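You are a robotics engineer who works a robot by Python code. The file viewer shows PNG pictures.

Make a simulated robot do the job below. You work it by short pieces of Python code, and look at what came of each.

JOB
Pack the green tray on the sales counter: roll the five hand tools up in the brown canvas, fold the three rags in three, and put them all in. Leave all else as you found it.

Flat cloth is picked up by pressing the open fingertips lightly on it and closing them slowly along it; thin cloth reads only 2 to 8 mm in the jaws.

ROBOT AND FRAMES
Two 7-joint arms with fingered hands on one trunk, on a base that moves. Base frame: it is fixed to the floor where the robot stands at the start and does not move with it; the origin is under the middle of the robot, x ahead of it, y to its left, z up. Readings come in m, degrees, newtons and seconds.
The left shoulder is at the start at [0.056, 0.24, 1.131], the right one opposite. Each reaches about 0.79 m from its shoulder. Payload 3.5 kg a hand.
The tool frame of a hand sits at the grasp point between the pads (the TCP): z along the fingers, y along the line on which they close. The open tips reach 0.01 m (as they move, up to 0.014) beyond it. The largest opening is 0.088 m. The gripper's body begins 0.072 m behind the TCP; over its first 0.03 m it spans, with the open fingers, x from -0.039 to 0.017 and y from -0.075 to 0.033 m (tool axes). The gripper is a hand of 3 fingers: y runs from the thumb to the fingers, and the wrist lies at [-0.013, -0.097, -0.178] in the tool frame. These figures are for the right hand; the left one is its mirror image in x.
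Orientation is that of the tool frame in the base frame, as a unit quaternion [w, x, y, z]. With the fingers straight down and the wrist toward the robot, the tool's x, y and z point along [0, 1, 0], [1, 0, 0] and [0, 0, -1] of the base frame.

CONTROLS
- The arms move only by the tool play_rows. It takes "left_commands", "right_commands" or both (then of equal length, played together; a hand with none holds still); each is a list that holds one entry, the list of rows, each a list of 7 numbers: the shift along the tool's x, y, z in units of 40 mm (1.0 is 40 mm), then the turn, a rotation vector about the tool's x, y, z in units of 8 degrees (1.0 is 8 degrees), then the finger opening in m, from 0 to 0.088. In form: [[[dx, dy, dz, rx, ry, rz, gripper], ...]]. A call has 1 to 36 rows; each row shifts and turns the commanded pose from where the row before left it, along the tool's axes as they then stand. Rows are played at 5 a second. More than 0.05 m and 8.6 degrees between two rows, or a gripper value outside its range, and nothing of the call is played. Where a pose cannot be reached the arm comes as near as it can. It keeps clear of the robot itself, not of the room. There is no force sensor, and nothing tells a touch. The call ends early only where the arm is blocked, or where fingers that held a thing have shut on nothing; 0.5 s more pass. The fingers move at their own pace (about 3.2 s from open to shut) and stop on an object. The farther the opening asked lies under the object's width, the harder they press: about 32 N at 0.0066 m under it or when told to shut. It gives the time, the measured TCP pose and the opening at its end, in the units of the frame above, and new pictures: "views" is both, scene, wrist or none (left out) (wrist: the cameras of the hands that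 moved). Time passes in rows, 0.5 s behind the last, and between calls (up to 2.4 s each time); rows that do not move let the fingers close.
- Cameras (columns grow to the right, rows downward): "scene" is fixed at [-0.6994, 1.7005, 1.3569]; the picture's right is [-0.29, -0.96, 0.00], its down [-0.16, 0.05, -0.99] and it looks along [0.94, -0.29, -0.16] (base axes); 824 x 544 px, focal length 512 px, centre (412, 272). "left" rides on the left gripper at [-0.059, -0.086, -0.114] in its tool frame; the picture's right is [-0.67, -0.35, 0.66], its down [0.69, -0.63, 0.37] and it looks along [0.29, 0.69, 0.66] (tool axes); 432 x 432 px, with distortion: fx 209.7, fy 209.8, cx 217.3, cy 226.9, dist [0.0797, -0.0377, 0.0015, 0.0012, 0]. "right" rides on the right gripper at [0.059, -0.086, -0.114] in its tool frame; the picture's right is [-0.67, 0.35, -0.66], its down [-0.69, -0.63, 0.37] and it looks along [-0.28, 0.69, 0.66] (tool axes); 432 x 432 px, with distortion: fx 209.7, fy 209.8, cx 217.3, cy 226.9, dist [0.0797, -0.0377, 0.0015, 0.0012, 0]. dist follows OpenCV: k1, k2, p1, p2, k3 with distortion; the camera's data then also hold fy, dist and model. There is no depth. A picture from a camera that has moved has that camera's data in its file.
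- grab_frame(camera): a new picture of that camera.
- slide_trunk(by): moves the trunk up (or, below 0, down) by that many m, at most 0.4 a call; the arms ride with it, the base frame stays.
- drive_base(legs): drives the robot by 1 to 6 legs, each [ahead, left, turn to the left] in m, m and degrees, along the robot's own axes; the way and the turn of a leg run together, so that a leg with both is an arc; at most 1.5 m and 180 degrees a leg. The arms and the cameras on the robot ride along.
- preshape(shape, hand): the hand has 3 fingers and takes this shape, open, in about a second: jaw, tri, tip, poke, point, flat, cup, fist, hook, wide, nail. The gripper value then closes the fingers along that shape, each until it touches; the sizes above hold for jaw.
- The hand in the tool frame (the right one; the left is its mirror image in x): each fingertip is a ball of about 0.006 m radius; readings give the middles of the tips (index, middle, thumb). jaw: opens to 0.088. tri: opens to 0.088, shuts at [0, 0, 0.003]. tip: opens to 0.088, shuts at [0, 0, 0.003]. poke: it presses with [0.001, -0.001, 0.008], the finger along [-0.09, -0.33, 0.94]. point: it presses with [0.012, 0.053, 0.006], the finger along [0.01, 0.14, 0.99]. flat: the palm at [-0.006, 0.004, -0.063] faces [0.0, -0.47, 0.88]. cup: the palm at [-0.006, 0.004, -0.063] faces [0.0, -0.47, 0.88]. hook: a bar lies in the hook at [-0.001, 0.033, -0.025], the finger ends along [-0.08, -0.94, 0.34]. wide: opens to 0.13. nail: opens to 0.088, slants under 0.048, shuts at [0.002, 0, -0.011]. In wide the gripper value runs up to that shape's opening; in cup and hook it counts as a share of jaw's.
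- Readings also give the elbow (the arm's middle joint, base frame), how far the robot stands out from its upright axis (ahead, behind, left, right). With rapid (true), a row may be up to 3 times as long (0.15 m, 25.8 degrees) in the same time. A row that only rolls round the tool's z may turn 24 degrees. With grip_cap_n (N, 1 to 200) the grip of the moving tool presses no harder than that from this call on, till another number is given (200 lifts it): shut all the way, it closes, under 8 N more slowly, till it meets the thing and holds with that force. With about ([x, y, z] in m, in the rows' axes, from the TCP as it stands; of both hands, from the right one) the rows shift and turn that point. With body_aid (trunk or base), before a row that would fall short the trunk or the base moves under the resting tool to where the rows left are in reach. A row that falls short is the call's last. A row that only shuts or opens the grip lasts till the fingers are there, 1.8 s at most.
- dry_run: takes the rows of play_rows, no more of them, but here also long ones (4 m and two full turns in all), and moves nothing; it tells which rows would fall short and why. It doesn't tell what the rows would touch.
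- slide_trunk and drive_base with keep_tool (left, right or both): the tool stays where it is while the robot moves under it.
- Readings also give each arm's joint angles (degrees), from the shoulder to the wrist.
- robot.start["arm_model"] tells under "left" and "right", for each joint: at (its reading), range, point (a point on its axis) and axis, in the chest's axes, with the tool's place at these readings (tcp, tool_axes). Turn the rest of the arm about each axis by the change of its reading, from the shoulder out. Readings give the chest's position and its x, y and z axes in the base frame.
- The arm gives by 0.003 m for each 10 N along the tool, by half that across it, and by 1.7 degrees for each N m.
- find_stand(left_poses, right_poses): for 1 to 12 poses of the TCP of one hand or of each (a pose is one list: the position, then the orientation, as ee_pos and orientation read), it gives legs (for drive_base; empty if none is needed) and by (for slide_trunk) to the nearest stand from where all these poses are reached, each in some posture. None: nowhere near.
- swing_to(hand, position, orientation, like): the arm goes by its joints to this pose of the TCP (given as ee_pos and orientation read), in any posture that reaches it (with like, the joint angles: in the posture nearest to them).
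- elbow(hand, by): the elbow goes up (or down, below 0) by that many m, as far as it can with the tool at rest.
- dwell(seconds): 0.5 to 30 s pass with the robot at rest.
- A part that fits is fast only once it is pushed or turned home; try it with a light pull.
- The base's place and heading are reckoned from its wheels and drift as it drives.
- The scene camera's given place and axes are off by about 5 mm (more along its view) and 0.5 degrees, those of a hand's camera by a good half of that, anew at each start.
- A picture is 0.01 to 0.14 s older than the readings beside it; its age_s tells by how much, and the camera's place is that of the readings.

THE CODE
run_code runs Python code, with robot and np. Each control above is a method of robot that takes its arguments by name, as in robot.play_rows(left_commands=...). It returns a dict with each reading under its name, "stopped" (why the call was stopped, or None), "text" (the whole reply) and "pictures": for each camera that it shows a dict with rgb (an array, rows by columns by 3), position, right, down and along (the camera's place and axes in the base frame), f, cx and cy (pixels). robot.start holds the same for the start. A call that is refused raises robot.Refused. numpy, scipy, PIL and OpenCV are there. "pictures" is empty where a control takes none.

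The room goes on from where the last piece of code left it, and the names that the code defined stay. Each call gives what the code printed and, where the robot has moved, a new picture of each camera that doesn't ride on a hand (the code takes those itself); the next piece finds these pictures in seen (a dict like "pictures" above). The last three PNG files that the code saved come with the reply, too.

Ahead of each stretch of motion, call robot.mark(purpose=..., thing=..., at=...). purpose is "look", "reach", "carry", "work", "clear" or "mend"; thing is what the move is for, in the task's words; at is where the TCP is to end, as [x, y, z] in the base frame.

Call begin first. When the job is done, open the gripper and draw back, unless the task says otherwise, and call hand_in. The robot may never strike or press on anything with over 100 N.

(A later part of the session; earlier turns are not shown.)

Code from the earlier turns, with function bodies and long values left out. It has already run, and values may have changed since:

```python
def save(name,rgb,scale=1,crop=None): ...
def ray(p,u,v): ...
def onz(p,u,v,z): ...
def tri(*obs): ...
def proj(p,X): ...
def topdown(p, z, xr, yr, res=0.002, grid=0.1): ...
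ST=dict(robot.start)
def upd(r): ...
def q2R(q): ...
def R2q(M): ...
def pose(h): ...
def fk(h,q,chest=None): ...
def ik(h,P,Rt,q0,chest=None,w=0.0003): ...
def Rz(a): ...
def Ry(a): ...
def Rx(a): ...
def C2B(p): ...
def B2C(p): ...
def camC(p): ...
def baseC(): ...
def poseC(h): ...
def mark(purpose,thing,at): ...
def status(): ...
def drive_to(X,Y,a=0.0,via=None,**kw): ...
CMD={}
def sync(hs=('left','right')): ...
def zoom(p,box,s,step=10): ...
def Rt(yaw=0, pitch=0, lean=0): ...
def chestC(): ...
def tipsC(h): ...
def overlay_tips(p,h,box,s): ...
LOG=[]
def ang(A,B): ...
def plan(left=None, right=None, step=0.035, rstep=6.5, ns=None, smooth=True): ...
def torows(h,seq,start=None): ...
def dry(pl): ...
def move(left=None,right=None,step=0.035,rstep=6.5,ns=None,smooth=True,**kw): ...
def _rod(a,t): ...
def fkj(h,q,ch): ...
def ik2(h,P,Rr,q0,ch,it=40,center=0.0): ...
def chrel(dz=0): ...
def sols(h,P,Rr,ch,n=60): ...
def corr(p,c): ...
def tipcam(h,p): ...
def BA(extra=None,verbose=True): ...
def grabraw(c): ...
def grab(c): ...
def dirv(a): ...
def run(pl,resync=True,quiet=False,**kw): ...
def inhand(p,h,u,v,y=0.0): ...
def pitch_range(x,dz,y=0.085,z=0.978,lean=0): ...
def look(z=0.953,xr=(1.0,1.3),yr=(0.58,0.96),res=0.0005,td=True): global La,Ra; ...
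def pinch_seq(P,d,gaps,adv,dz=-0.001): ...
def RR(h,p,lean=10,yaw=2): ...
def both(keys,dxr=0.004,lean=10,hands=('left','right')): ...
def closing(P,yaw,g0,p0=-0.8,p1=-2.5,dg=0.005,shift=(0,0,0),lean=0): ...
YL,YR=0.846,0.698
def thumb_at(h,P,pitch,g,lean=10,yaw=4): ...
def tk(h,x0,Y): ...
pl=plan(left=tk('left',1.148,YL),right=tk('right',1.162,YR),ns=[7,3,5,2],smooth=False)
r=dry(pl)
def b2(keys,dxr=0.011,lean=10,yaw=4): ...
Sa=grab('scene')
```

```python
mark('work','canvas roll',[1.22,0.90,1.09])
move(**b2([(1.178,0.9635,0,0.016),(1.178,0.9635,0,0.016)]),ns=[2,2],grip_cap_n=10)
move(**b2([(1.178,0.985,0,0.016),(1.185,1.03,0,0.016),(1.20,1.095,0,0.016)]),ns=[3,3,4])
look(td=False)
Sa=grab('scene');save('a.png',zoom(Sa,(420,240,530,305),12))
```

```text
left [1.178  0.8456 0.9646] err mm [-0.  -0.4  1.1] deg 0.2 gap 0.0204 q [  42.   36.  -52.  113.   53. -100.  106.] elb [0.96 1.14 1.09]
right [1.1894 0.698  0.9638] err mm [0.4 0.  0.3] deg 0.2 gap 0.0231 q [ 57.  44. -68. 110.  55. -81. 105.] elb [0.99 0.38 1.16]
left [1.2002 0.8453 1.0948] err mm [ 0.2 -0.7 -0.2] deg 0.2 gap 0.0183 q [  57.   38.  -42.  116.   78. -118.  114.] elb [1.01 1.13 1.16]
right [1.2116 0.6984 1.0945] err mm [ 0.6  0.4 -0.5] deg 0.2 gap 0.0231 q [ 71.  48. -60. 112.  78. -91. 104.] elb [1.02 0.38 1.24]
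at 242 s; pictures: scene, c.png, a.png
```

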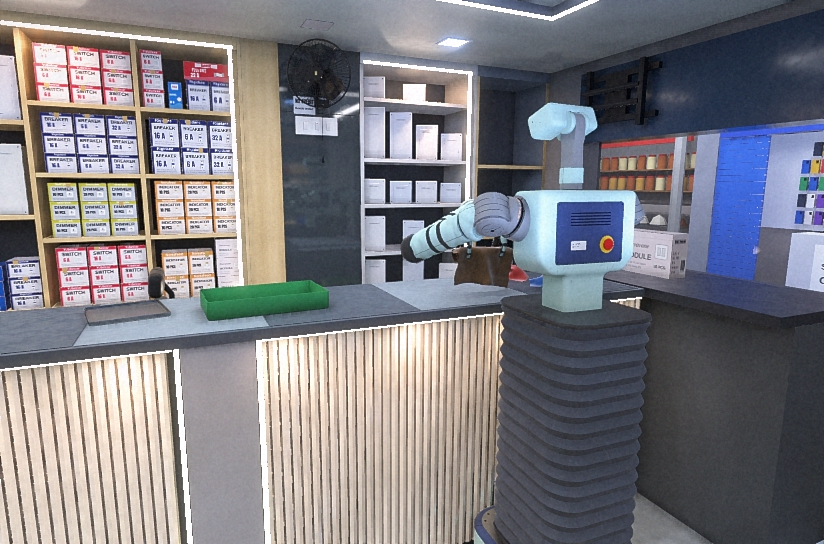

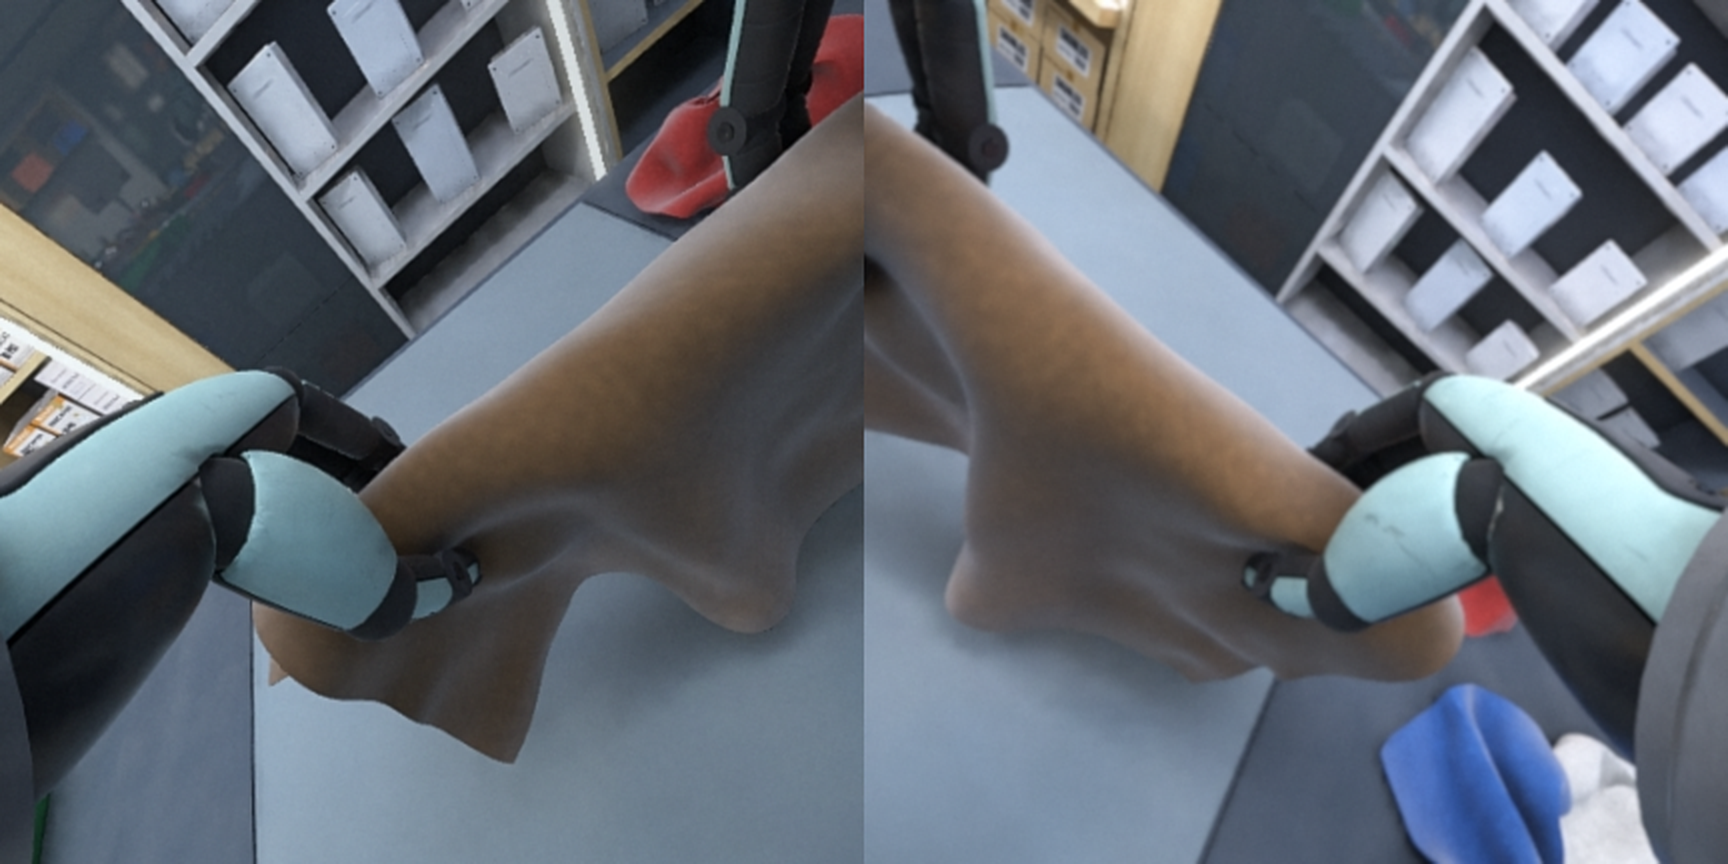

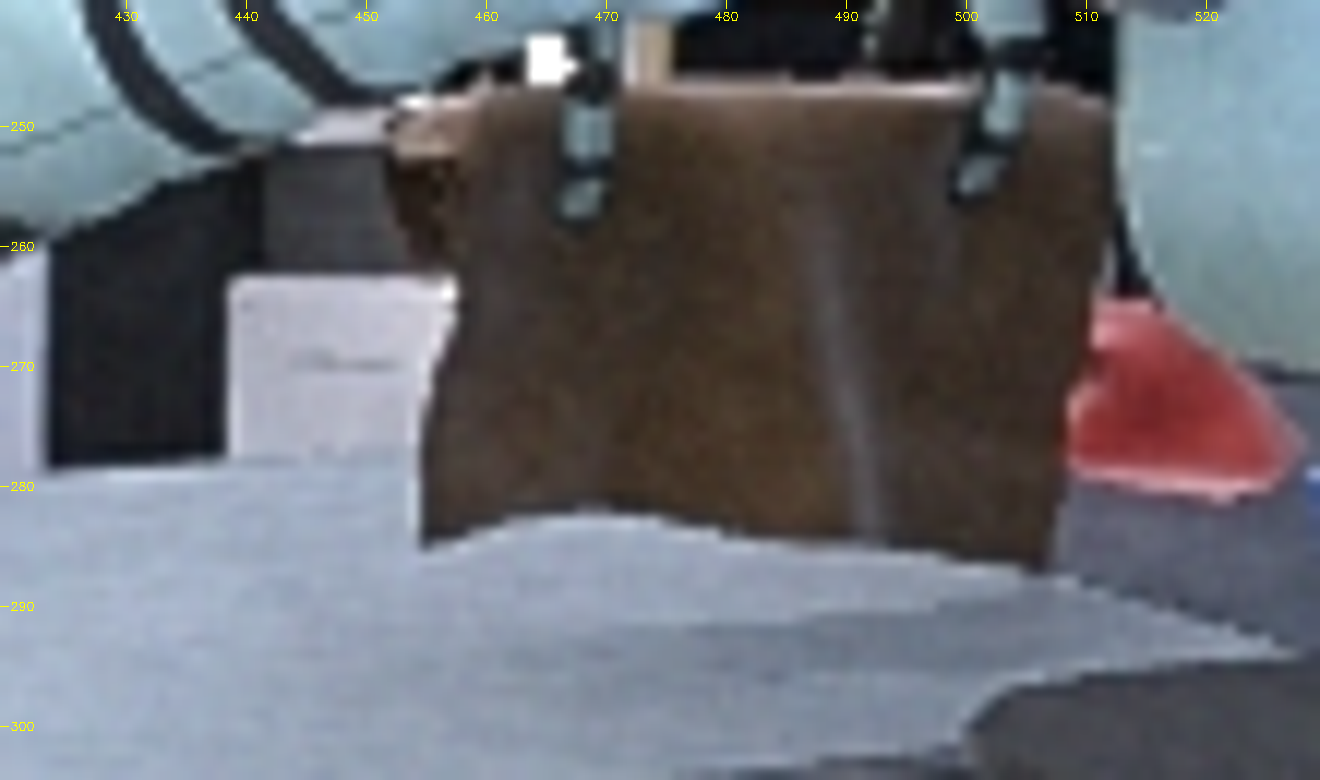

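```python
import time, inspect
status()
S=grab('scene'); save('a.png',S['rgb'],1.5)
look()
```

```text
t 240.9 stopped None baseC [ 0.7208  0.7641 -0.25  ] chest [0.7032 0.7663 1.2699] trunk [-0.344, 0.11] out [0.54, 0.26, 0.44, 0.45]
  left [1.2002 0.8453 1.0948] y [ 1.    0.07 -0.  ] z [ 0.01 -0.17 -0.99] gap 0.0183 [56.7, 38.1, -42.5, 115.6, 78.1, -117.9, 113.5] elb [1.005 1.131 1.161]
  right [1.2116 0.6984 1.0945] y [ 1.    0.07 -0.  ] z [-0.01  0.18 -0.98] gap 0.0231 [70.8, 48.4, -60.5, 112.3, 78.0, -91.4, 104.5] elb [1.017 0.379 1.241]
at 243 s; pictures: a.png, c.png, b.png
```

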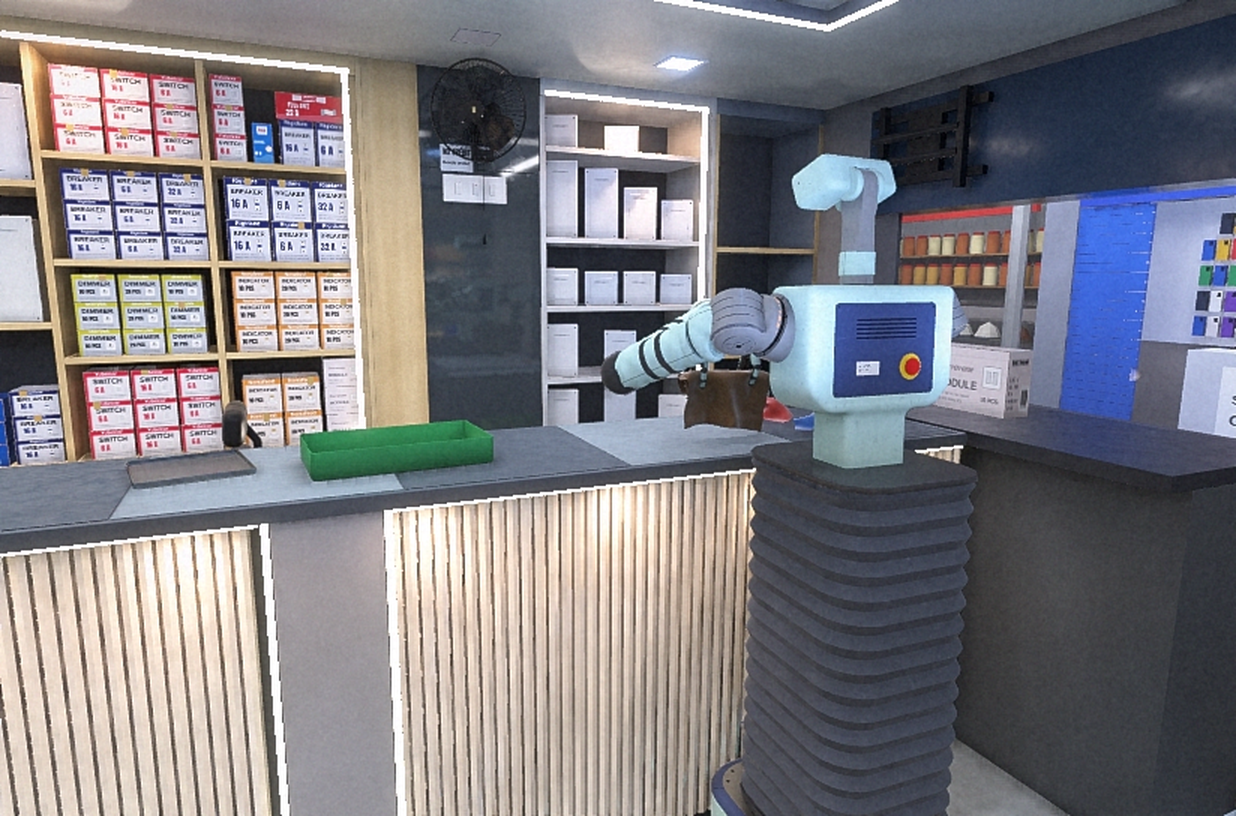

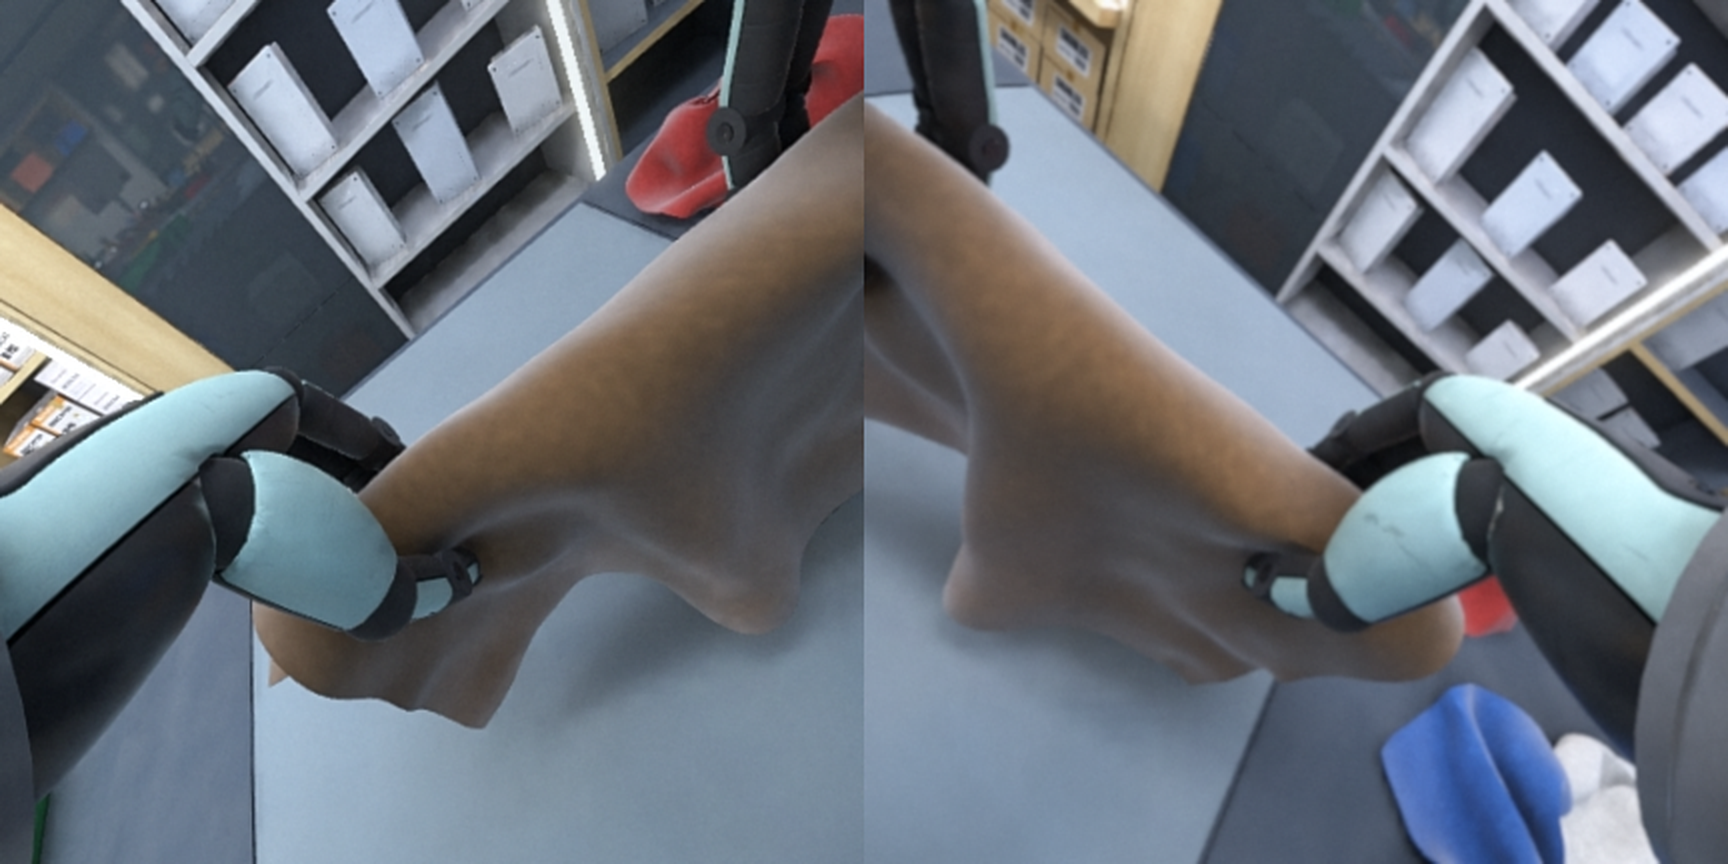

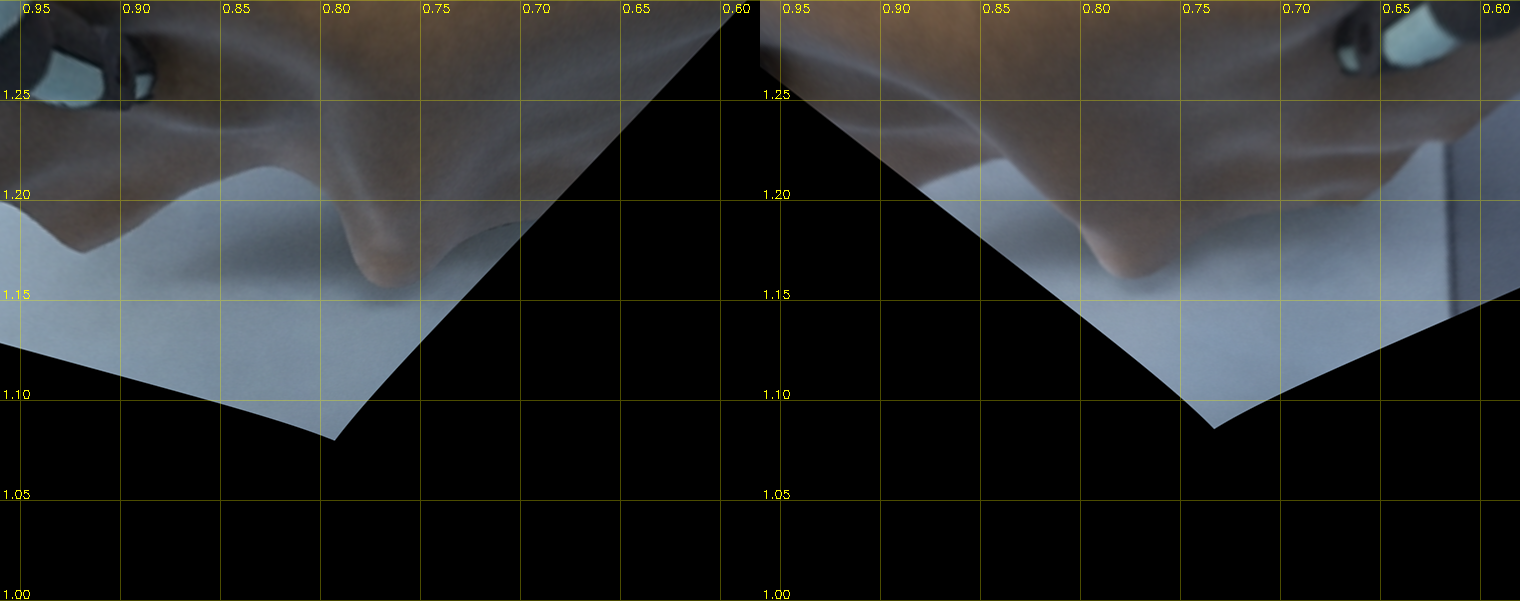

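```python
def b3(keys,dy,dxr=0.011,lean=10,yaw=4):
    return dict(left=[([x-0.035*dy,YL+dy,z],RR('left',p,lean,yaw),g) for x,z,p,g in keys],right=[([x+dxr-0.035*dy,YR+dy,z],RR('right',p,lean,yaw),g) for x,z,p,g in keys])
for dy in (0.22,0.28,0.33):
    print(dy)
    pl=plan(**b3([(1.27,1.085,0,0.016),(1.26,1.06,0,0.016),(1.17,0.975,-10,0.016),(1.165,0.968,-20,0.016),(1.20,0.968,30,0.016)],dy))
    dry(pl)
print(tipsC('left'),tipsC('right'))
save('a.png',zoom(S,(430,220,560,310),8))
```

```text
0.22
dry 22 rows: every row is in reach
left fingertips at the last pose, as now bent (base frame): [[1.077, 1.189, 0.96], [1.074, 1.203, 0.959], [1.055, 1.19, 0.973]]
right fingertips at the last pose, as now bent (base frame): [[1.107, 1.055, 0.958], [1.108, 1.04, 0.955], [1.081, 1.045, 0.973]]
0.28
dry 24 rows: right hand would fall short: row 23, 24 (row 23: the arm would meet the robot's body; short by 0.004 m and 5.0 degrees; the last pose is in reach with the trunk moved by -0.15 m; with body_aid the robot looks for a place from which the rows are in reach)
left fingertips at the last pose, as now bent (base frame): [[1.067, 1.249, 0.96], [1.064, 1.262, 0.959], [1.046, 1.249, 0.974]]
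right fingertips at the last pose, as now bent (base frame): [[1.097, 1.114, 0.958], [1.099, 1.1, 0.954], [1.071, 1.105, 0.973]]
0.33
dry 25 rows: right hand would fall short: row 9, 10, 24, 25 (row 9: the arm would meet the robot's body; short by 0.006 m and 0.0 degrees; no clear posture reaches the last pose from here; it does with the base 0.0 m ahead and 0.1 to the left and the trunk moved by -0.15; with body_aid the robot looks for a place from which the rows are in reach)
left fingertips at the last pose, as now bent (base frame): [[1.06, 1.298, 0.961], [1.057, 1.312, 0.96], [1.038, 1.299, 0.974]]
right fingertips at the last pose, as now bent (base frame): [[1.09, 1.163, 0.958], [1.092, 1.149, 0.954], [1.064, 1.154, 0.973]]
[[1.2128 0.8406 1.0932]
 [1.2134 0.8545 1.0914]
 [1.189  0.8434 1.0936]] [[1.229  0.7047 1.0933]
 [1.2299 0.6906 1.0896]
 [1.1979 0.6972 1.0923]]
at 243 s; pictures: scene, a.png
```

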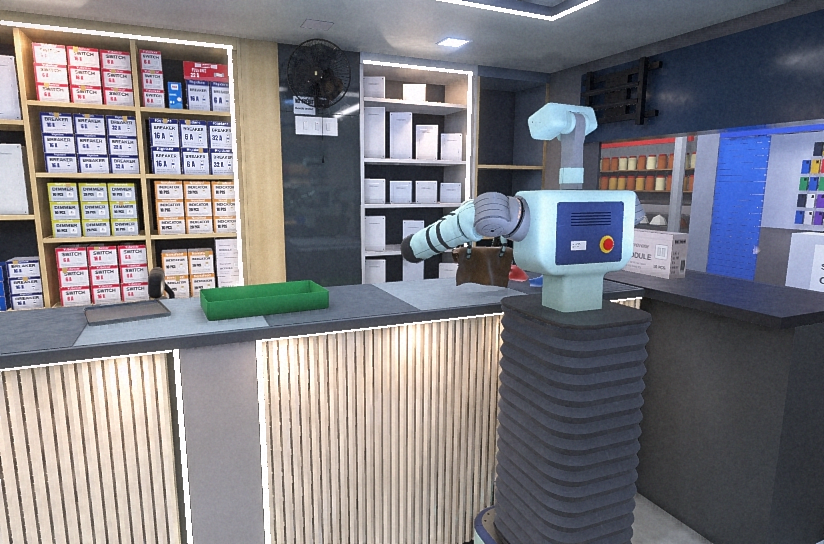

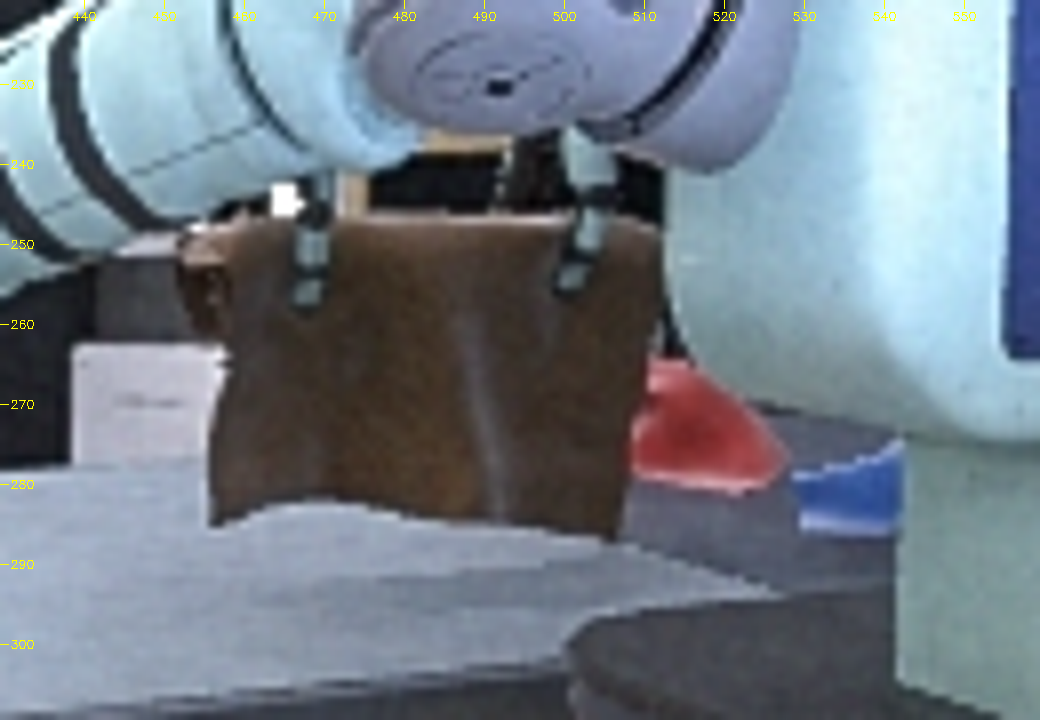

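```python
for dy in (0.24,0.28):
  for Xf in (1.16,1.19):
    print(dy,Xf)
    pl=plan(**b3([(Xf+0.135,1.085,0,0.016),(Xf+0.09,1.055,0,0.016),(Xf+0.005,0.975,0,0.016),(Xf,0.966,0,0.016),(Xf,1.02,0,0.06),(Xf-0.085,0.94+0.0,-28,0.06),(Xf+0.115,0.94,-28,0.06),(Xf+0.115,1.02,-28,0.06)],dy))
    r=robot.dry_run(**{h+'_commands':[torows(h,s[1::2][:36])] for h,s in pl.items()});print(len(pl['left']),r['text'][:500].split('left fingertips')[0])
print(ST['right_fingertips'] if 'right_fingertips' in ST else list(ST.keys()))
```

```text
0.24 1.16
31 every row is in reach

0.24 1.19
31 right hand would fall short: row 4 (row 4: the arm is stretched; short by 0.006 m and 0.0 degrees; the last pose is in reach with the trunk moved by 0.05 m; with body_aid the robot looks for a place from which the rows are in reach)

0.28 1.16
32 every row is in reach

0.28 1.19
32 right hand would fall short: row 5, 6, 15 (row 5: the arm is stretched; short by 0.036 m and 0.0 degrees; another posture of the arm reaches the last pose; with body_aid the robot looks for a place from which the rows are in reach)

[[0.0048, 0.0178, 0.002], [-0.0098, 0.0177, 0.0032], [-0.0006, -0.0138, 0.0022]]
at 243 s; pictures: scene
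```

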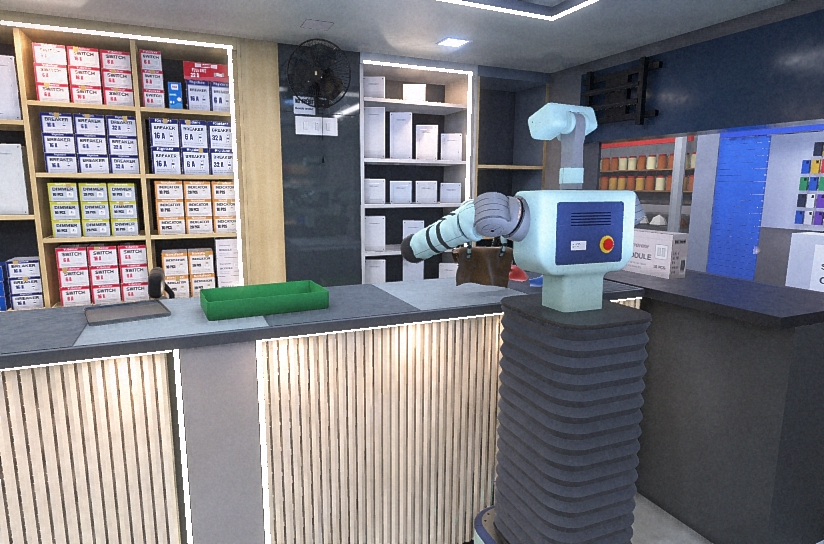

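```python
DY=0.28;Xf=1.16
mark('carry','canvas roll with the tools',[Xf-0.01,YL+DY,0.966])
pl=plan(**b3([(Xf+0.135,1.087,0,0.016),(Xf+0.09,1.055,0,0.016),(Xf+0.008,0.978,0,0.016),(Xf,0.966,0,0.016)],DY),ns=[11,3,6,2])
run(pl)
look(0.953,(1.05,1.35),(0.86,1.24))
S=grab('scene');save('a.png',zoom(S,(370,240,500,320),8))
```

```text
left [1.2851 1.1231 1.0893] err mm [134.9  -2.9 123.3] deg 0.2 gap 0.0177 q [ 41.  60. -19.  90.  84. -86.  55.] elb [0.92 1.24 1.18]
right [1.2977 0.9674 1.0889] err mm [136.5 -10.6 122.9] deg 0.3 gap 0.0231 q [ 96.  -9. -68.  28.  77. -70.  81.] elb [1.01 0.7  1.27]
at 247 s; pictures: scene, c.png, b.png, a.png
```

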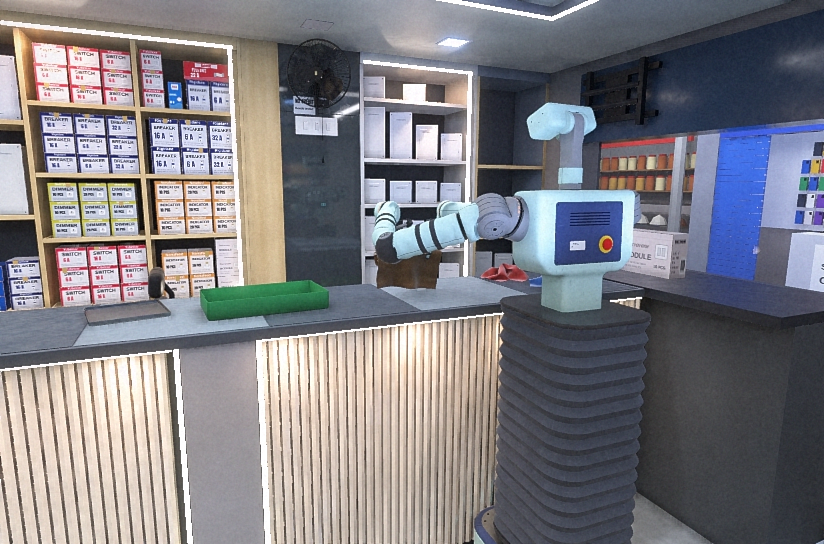

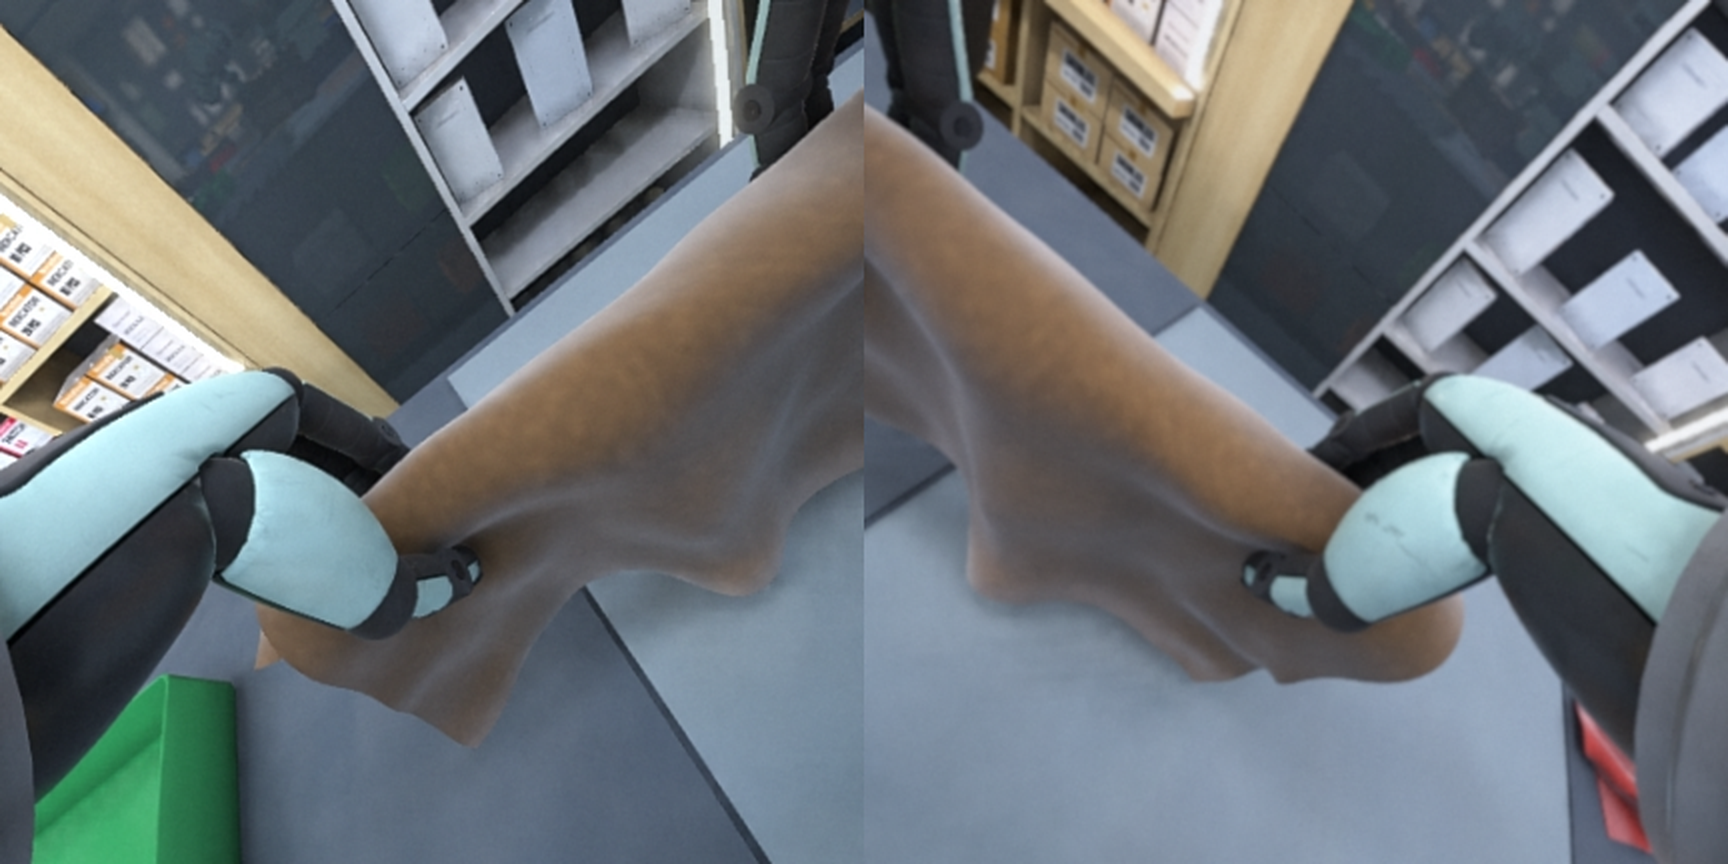

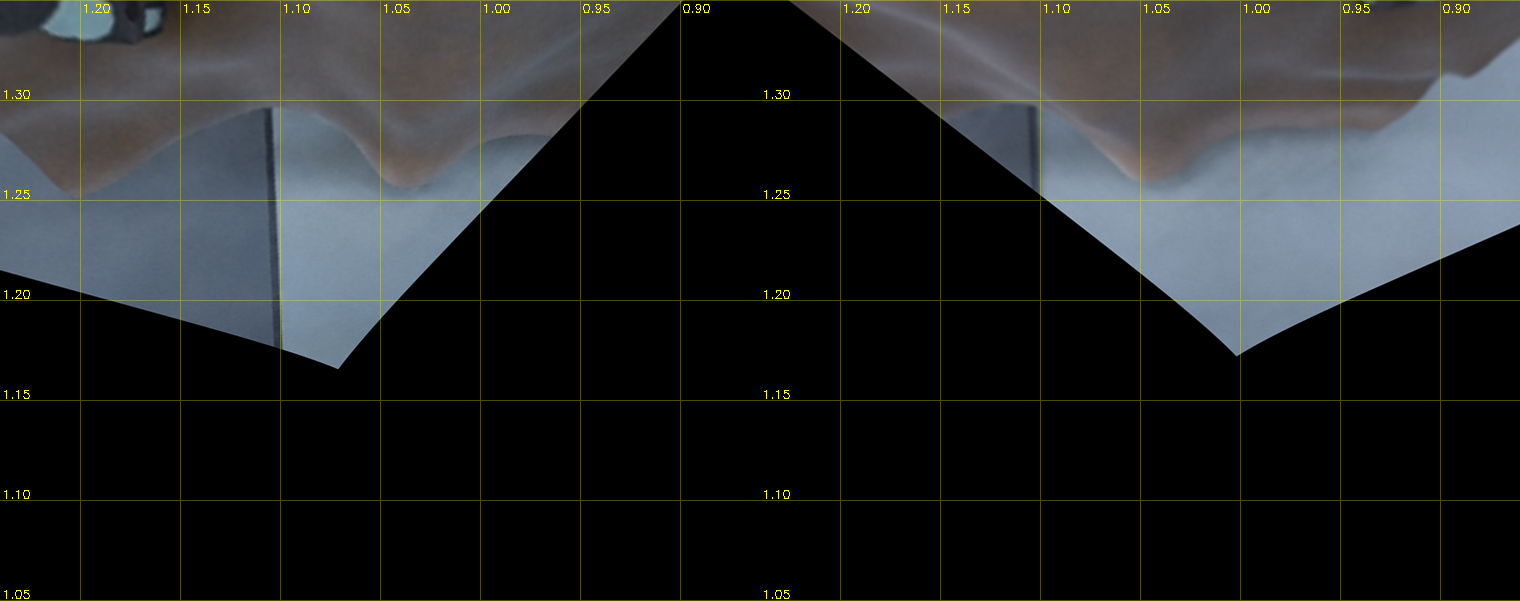

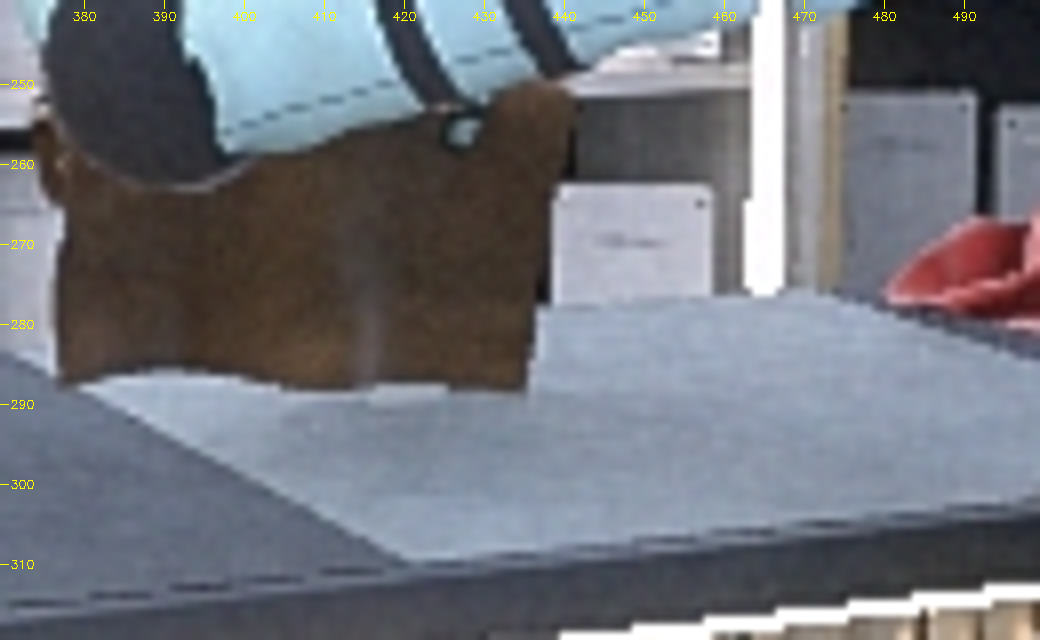

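```python
def run(pl,resync=True,quiet=False,**kw):
    n=len(next(iter(pl.values())))
    for a in range(0,n,36):
        r=upd(robot.play_rows(**{h+'_commands':[torows(h,s[a:a+36])] for h,s in pl.items()},**kw))
        g0={h:CMD[h][2] for h in pl}
        for h,s in pl.items(): CMD[h]=list(s[min(a+36,n)-1])
        LOG.append({k:v for k,v in r.items() if k!='pictures'})
        short=[(k,v) for k,v in r.items() if 'out of reach' in k]
        if r['stopped'] or short:
            print('STOPPED',r['stopped'],short);sync(pl.keys());r['bad']=True;break
    for h in pl:
        p,Rr=poseC(h);e=(p-CMD[h][0])*1000
        if not quiet: print(h,p,'err mm',e.round(1),'deg',round(ang(Rr,CMD[h][1]),1),'gap',ST[h+'_finger_gap'],'q',np.round(ST[h+'_joint angles']),'elb',B2C(ST[h+'_elbow']).round(2))
    return r
def ok(pl):
    n=len(next(iter(pl.values())))
    idx=list(range(n)) if n<=36 else sorted(set(np.round(np.linspace(0,n-1,36)).astype(int)))
    r=robot.dry_run(**{h+'_commands':[torows(h,[s[i] for i in idx])] for h,s in pl.items()})
    t=r['text'].split('left fingertips')[0].split('right fingertips')[0].strip()
    good=t.startswith('every row is in reach')
    if not good: print('DRY',n,'rows:',t[:600])
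    return good
sync()
DY=0.272
pl=plan(**b3([(Xf+0.09,1.055,0,0.016),(Xf+0.008,0.980,0,0.016)],DY),ns=[3,6])
if ok(pl):
    run(pl)
look(0.953,(1.05,1.35),(0.86,1.24))
S=grab('scene');save('a.png',zoom(S,(370,240,500,320),8))
```

```text
left [1.1583 1.1172 0.9803] err mm [-0.1 -0.8  0.3] deg 0.2 gap 0.0135 q [  8.  63. -11. 115.  69. -73.  60.] elb [0.8  1.27 1.13]
right [1.1686 0.9665 0.9803] err mm [-0.9 -3.5  0.3] deg 0.6 gap 0.0231 q [ 87.  -0. -88.  71.  68. -80. 124.] elb [1.04 0.64 1.23]
at 251 s; pictures: scene, c.png, b.png, a.png
```

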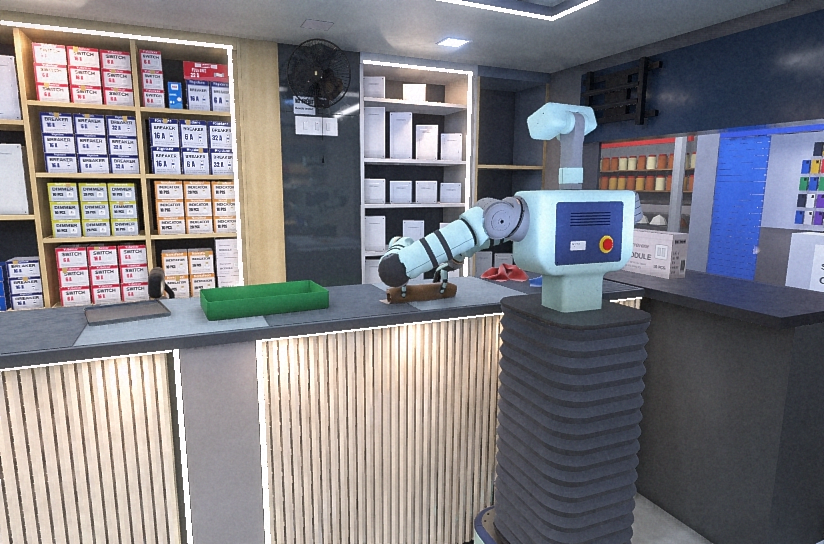

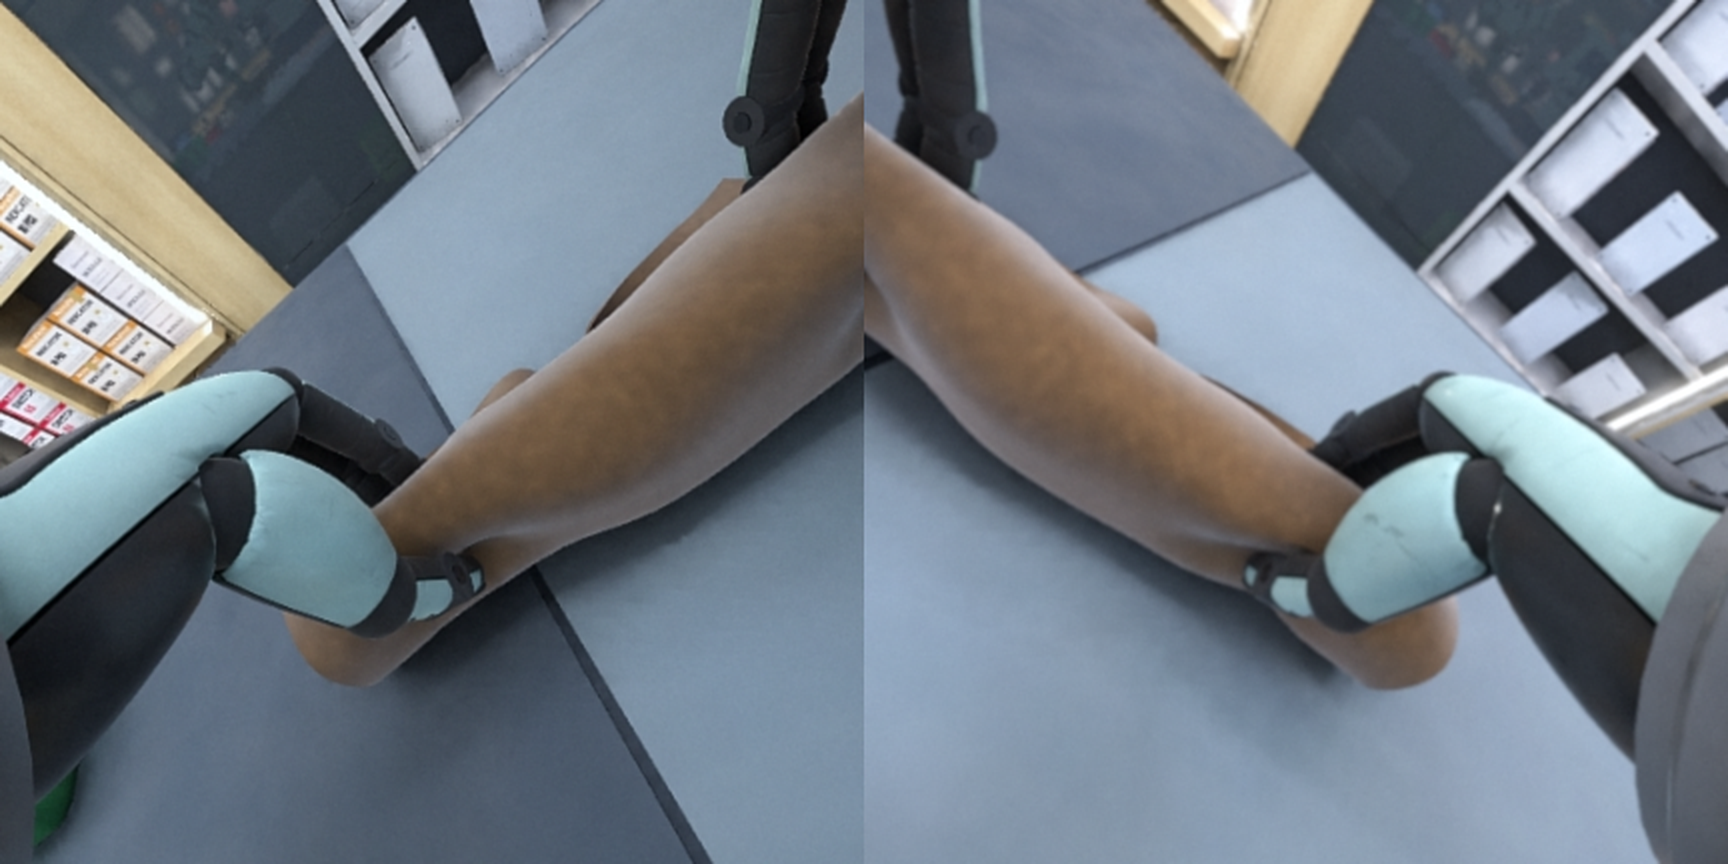

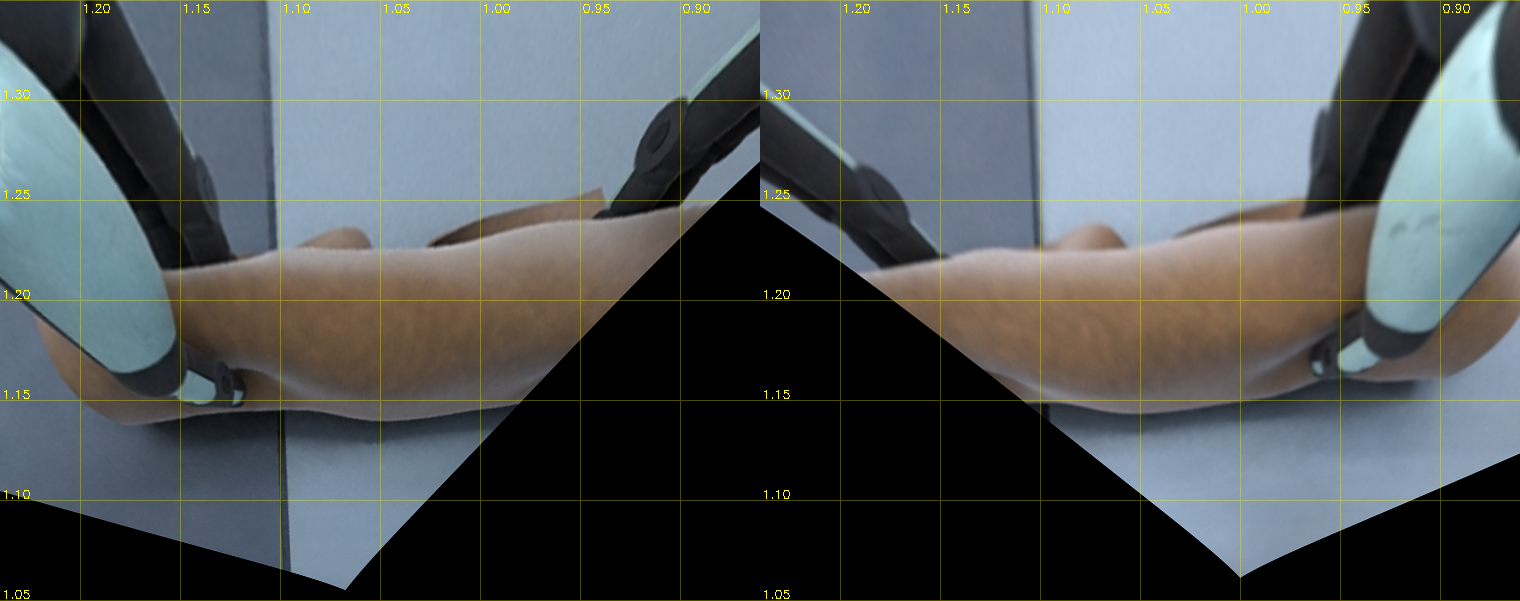

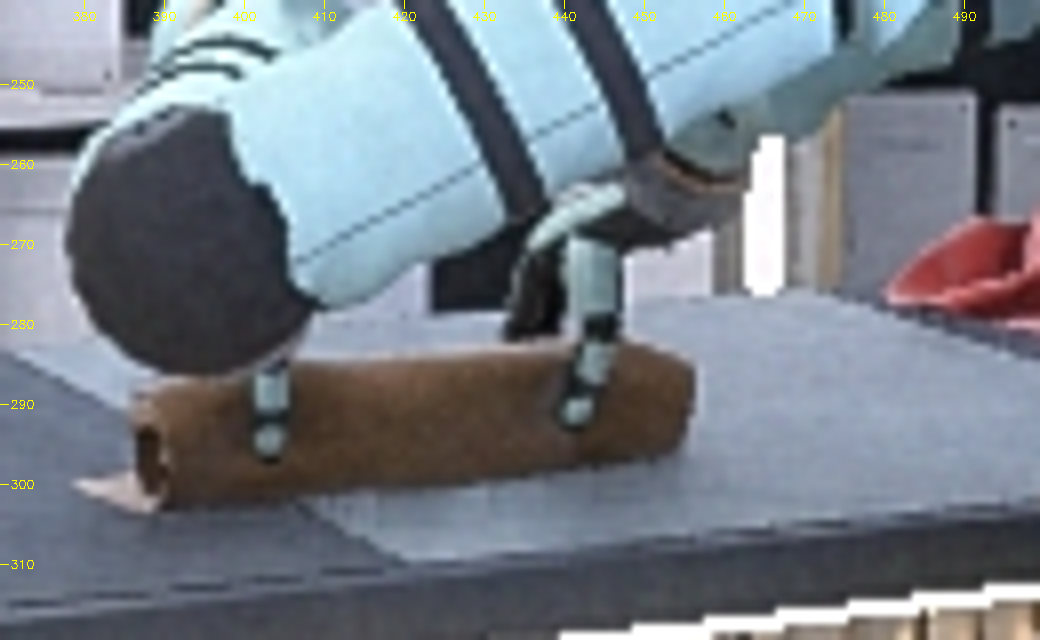

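```python
CMD['right'][0]=CMD['right'][0]+np.array([-0.001,-0.003,0])
YR=0.695
pl=plan(**b3([(Xf-0.002,0.970,0,0.016),(None or Xf-0.002,0.970,0,0.06)],DY),ns=[2,2])
run(pl)
mark('clear','canvas roll',[Xf-0.02,YL+DY,1.04])
pl=plan(**b3([(Xf-0.003,0.985,0,0.075),(Xf-0.008,1.045,0,0.075)],DY),ns=[2,3])
if ok(pl): run(pl)
look(0.953,(1.05,1.35),(0.86,1.24))
S=grab('scene');save('a.png',zoom(S,(370,240,500,320),8))
```

```text
left [1.1477 1.1171 0.9708] err mm [-0.8 -0.9  0.8] deg 0.1 gap 0.0588 q [  6.  63. -11. 116.  68. -71.  60.] elb [0.79 1.27 1.13]
right [1.1593 0.9669 0.9703] err mm [-0.2 -0.1  0.3] deg 0.7 gap 0.0477 q [ 87.  -1. -89.  72.  68. -80. 127.] elb [1.03 0.64 1.23]
left [1.1415 1.117  1.0451] err mm [-1.  -1.   0.1] deg 0.1 gap 0.0735 q [  8.  73.  -6. 122.  80. -77.  67.] elb [0.79 1.29 1.18]
right [1.1529 0.9675 1.0456] err mm [-0.6  0.5  0.6] deg 0.7 gap 0.0729 q [ 94.   3. -83.  79.  77. -88. 128.] elb [1.04 0.63 1.27]
at 254 s; pictures: scene, c.png, b.png, a.png
```

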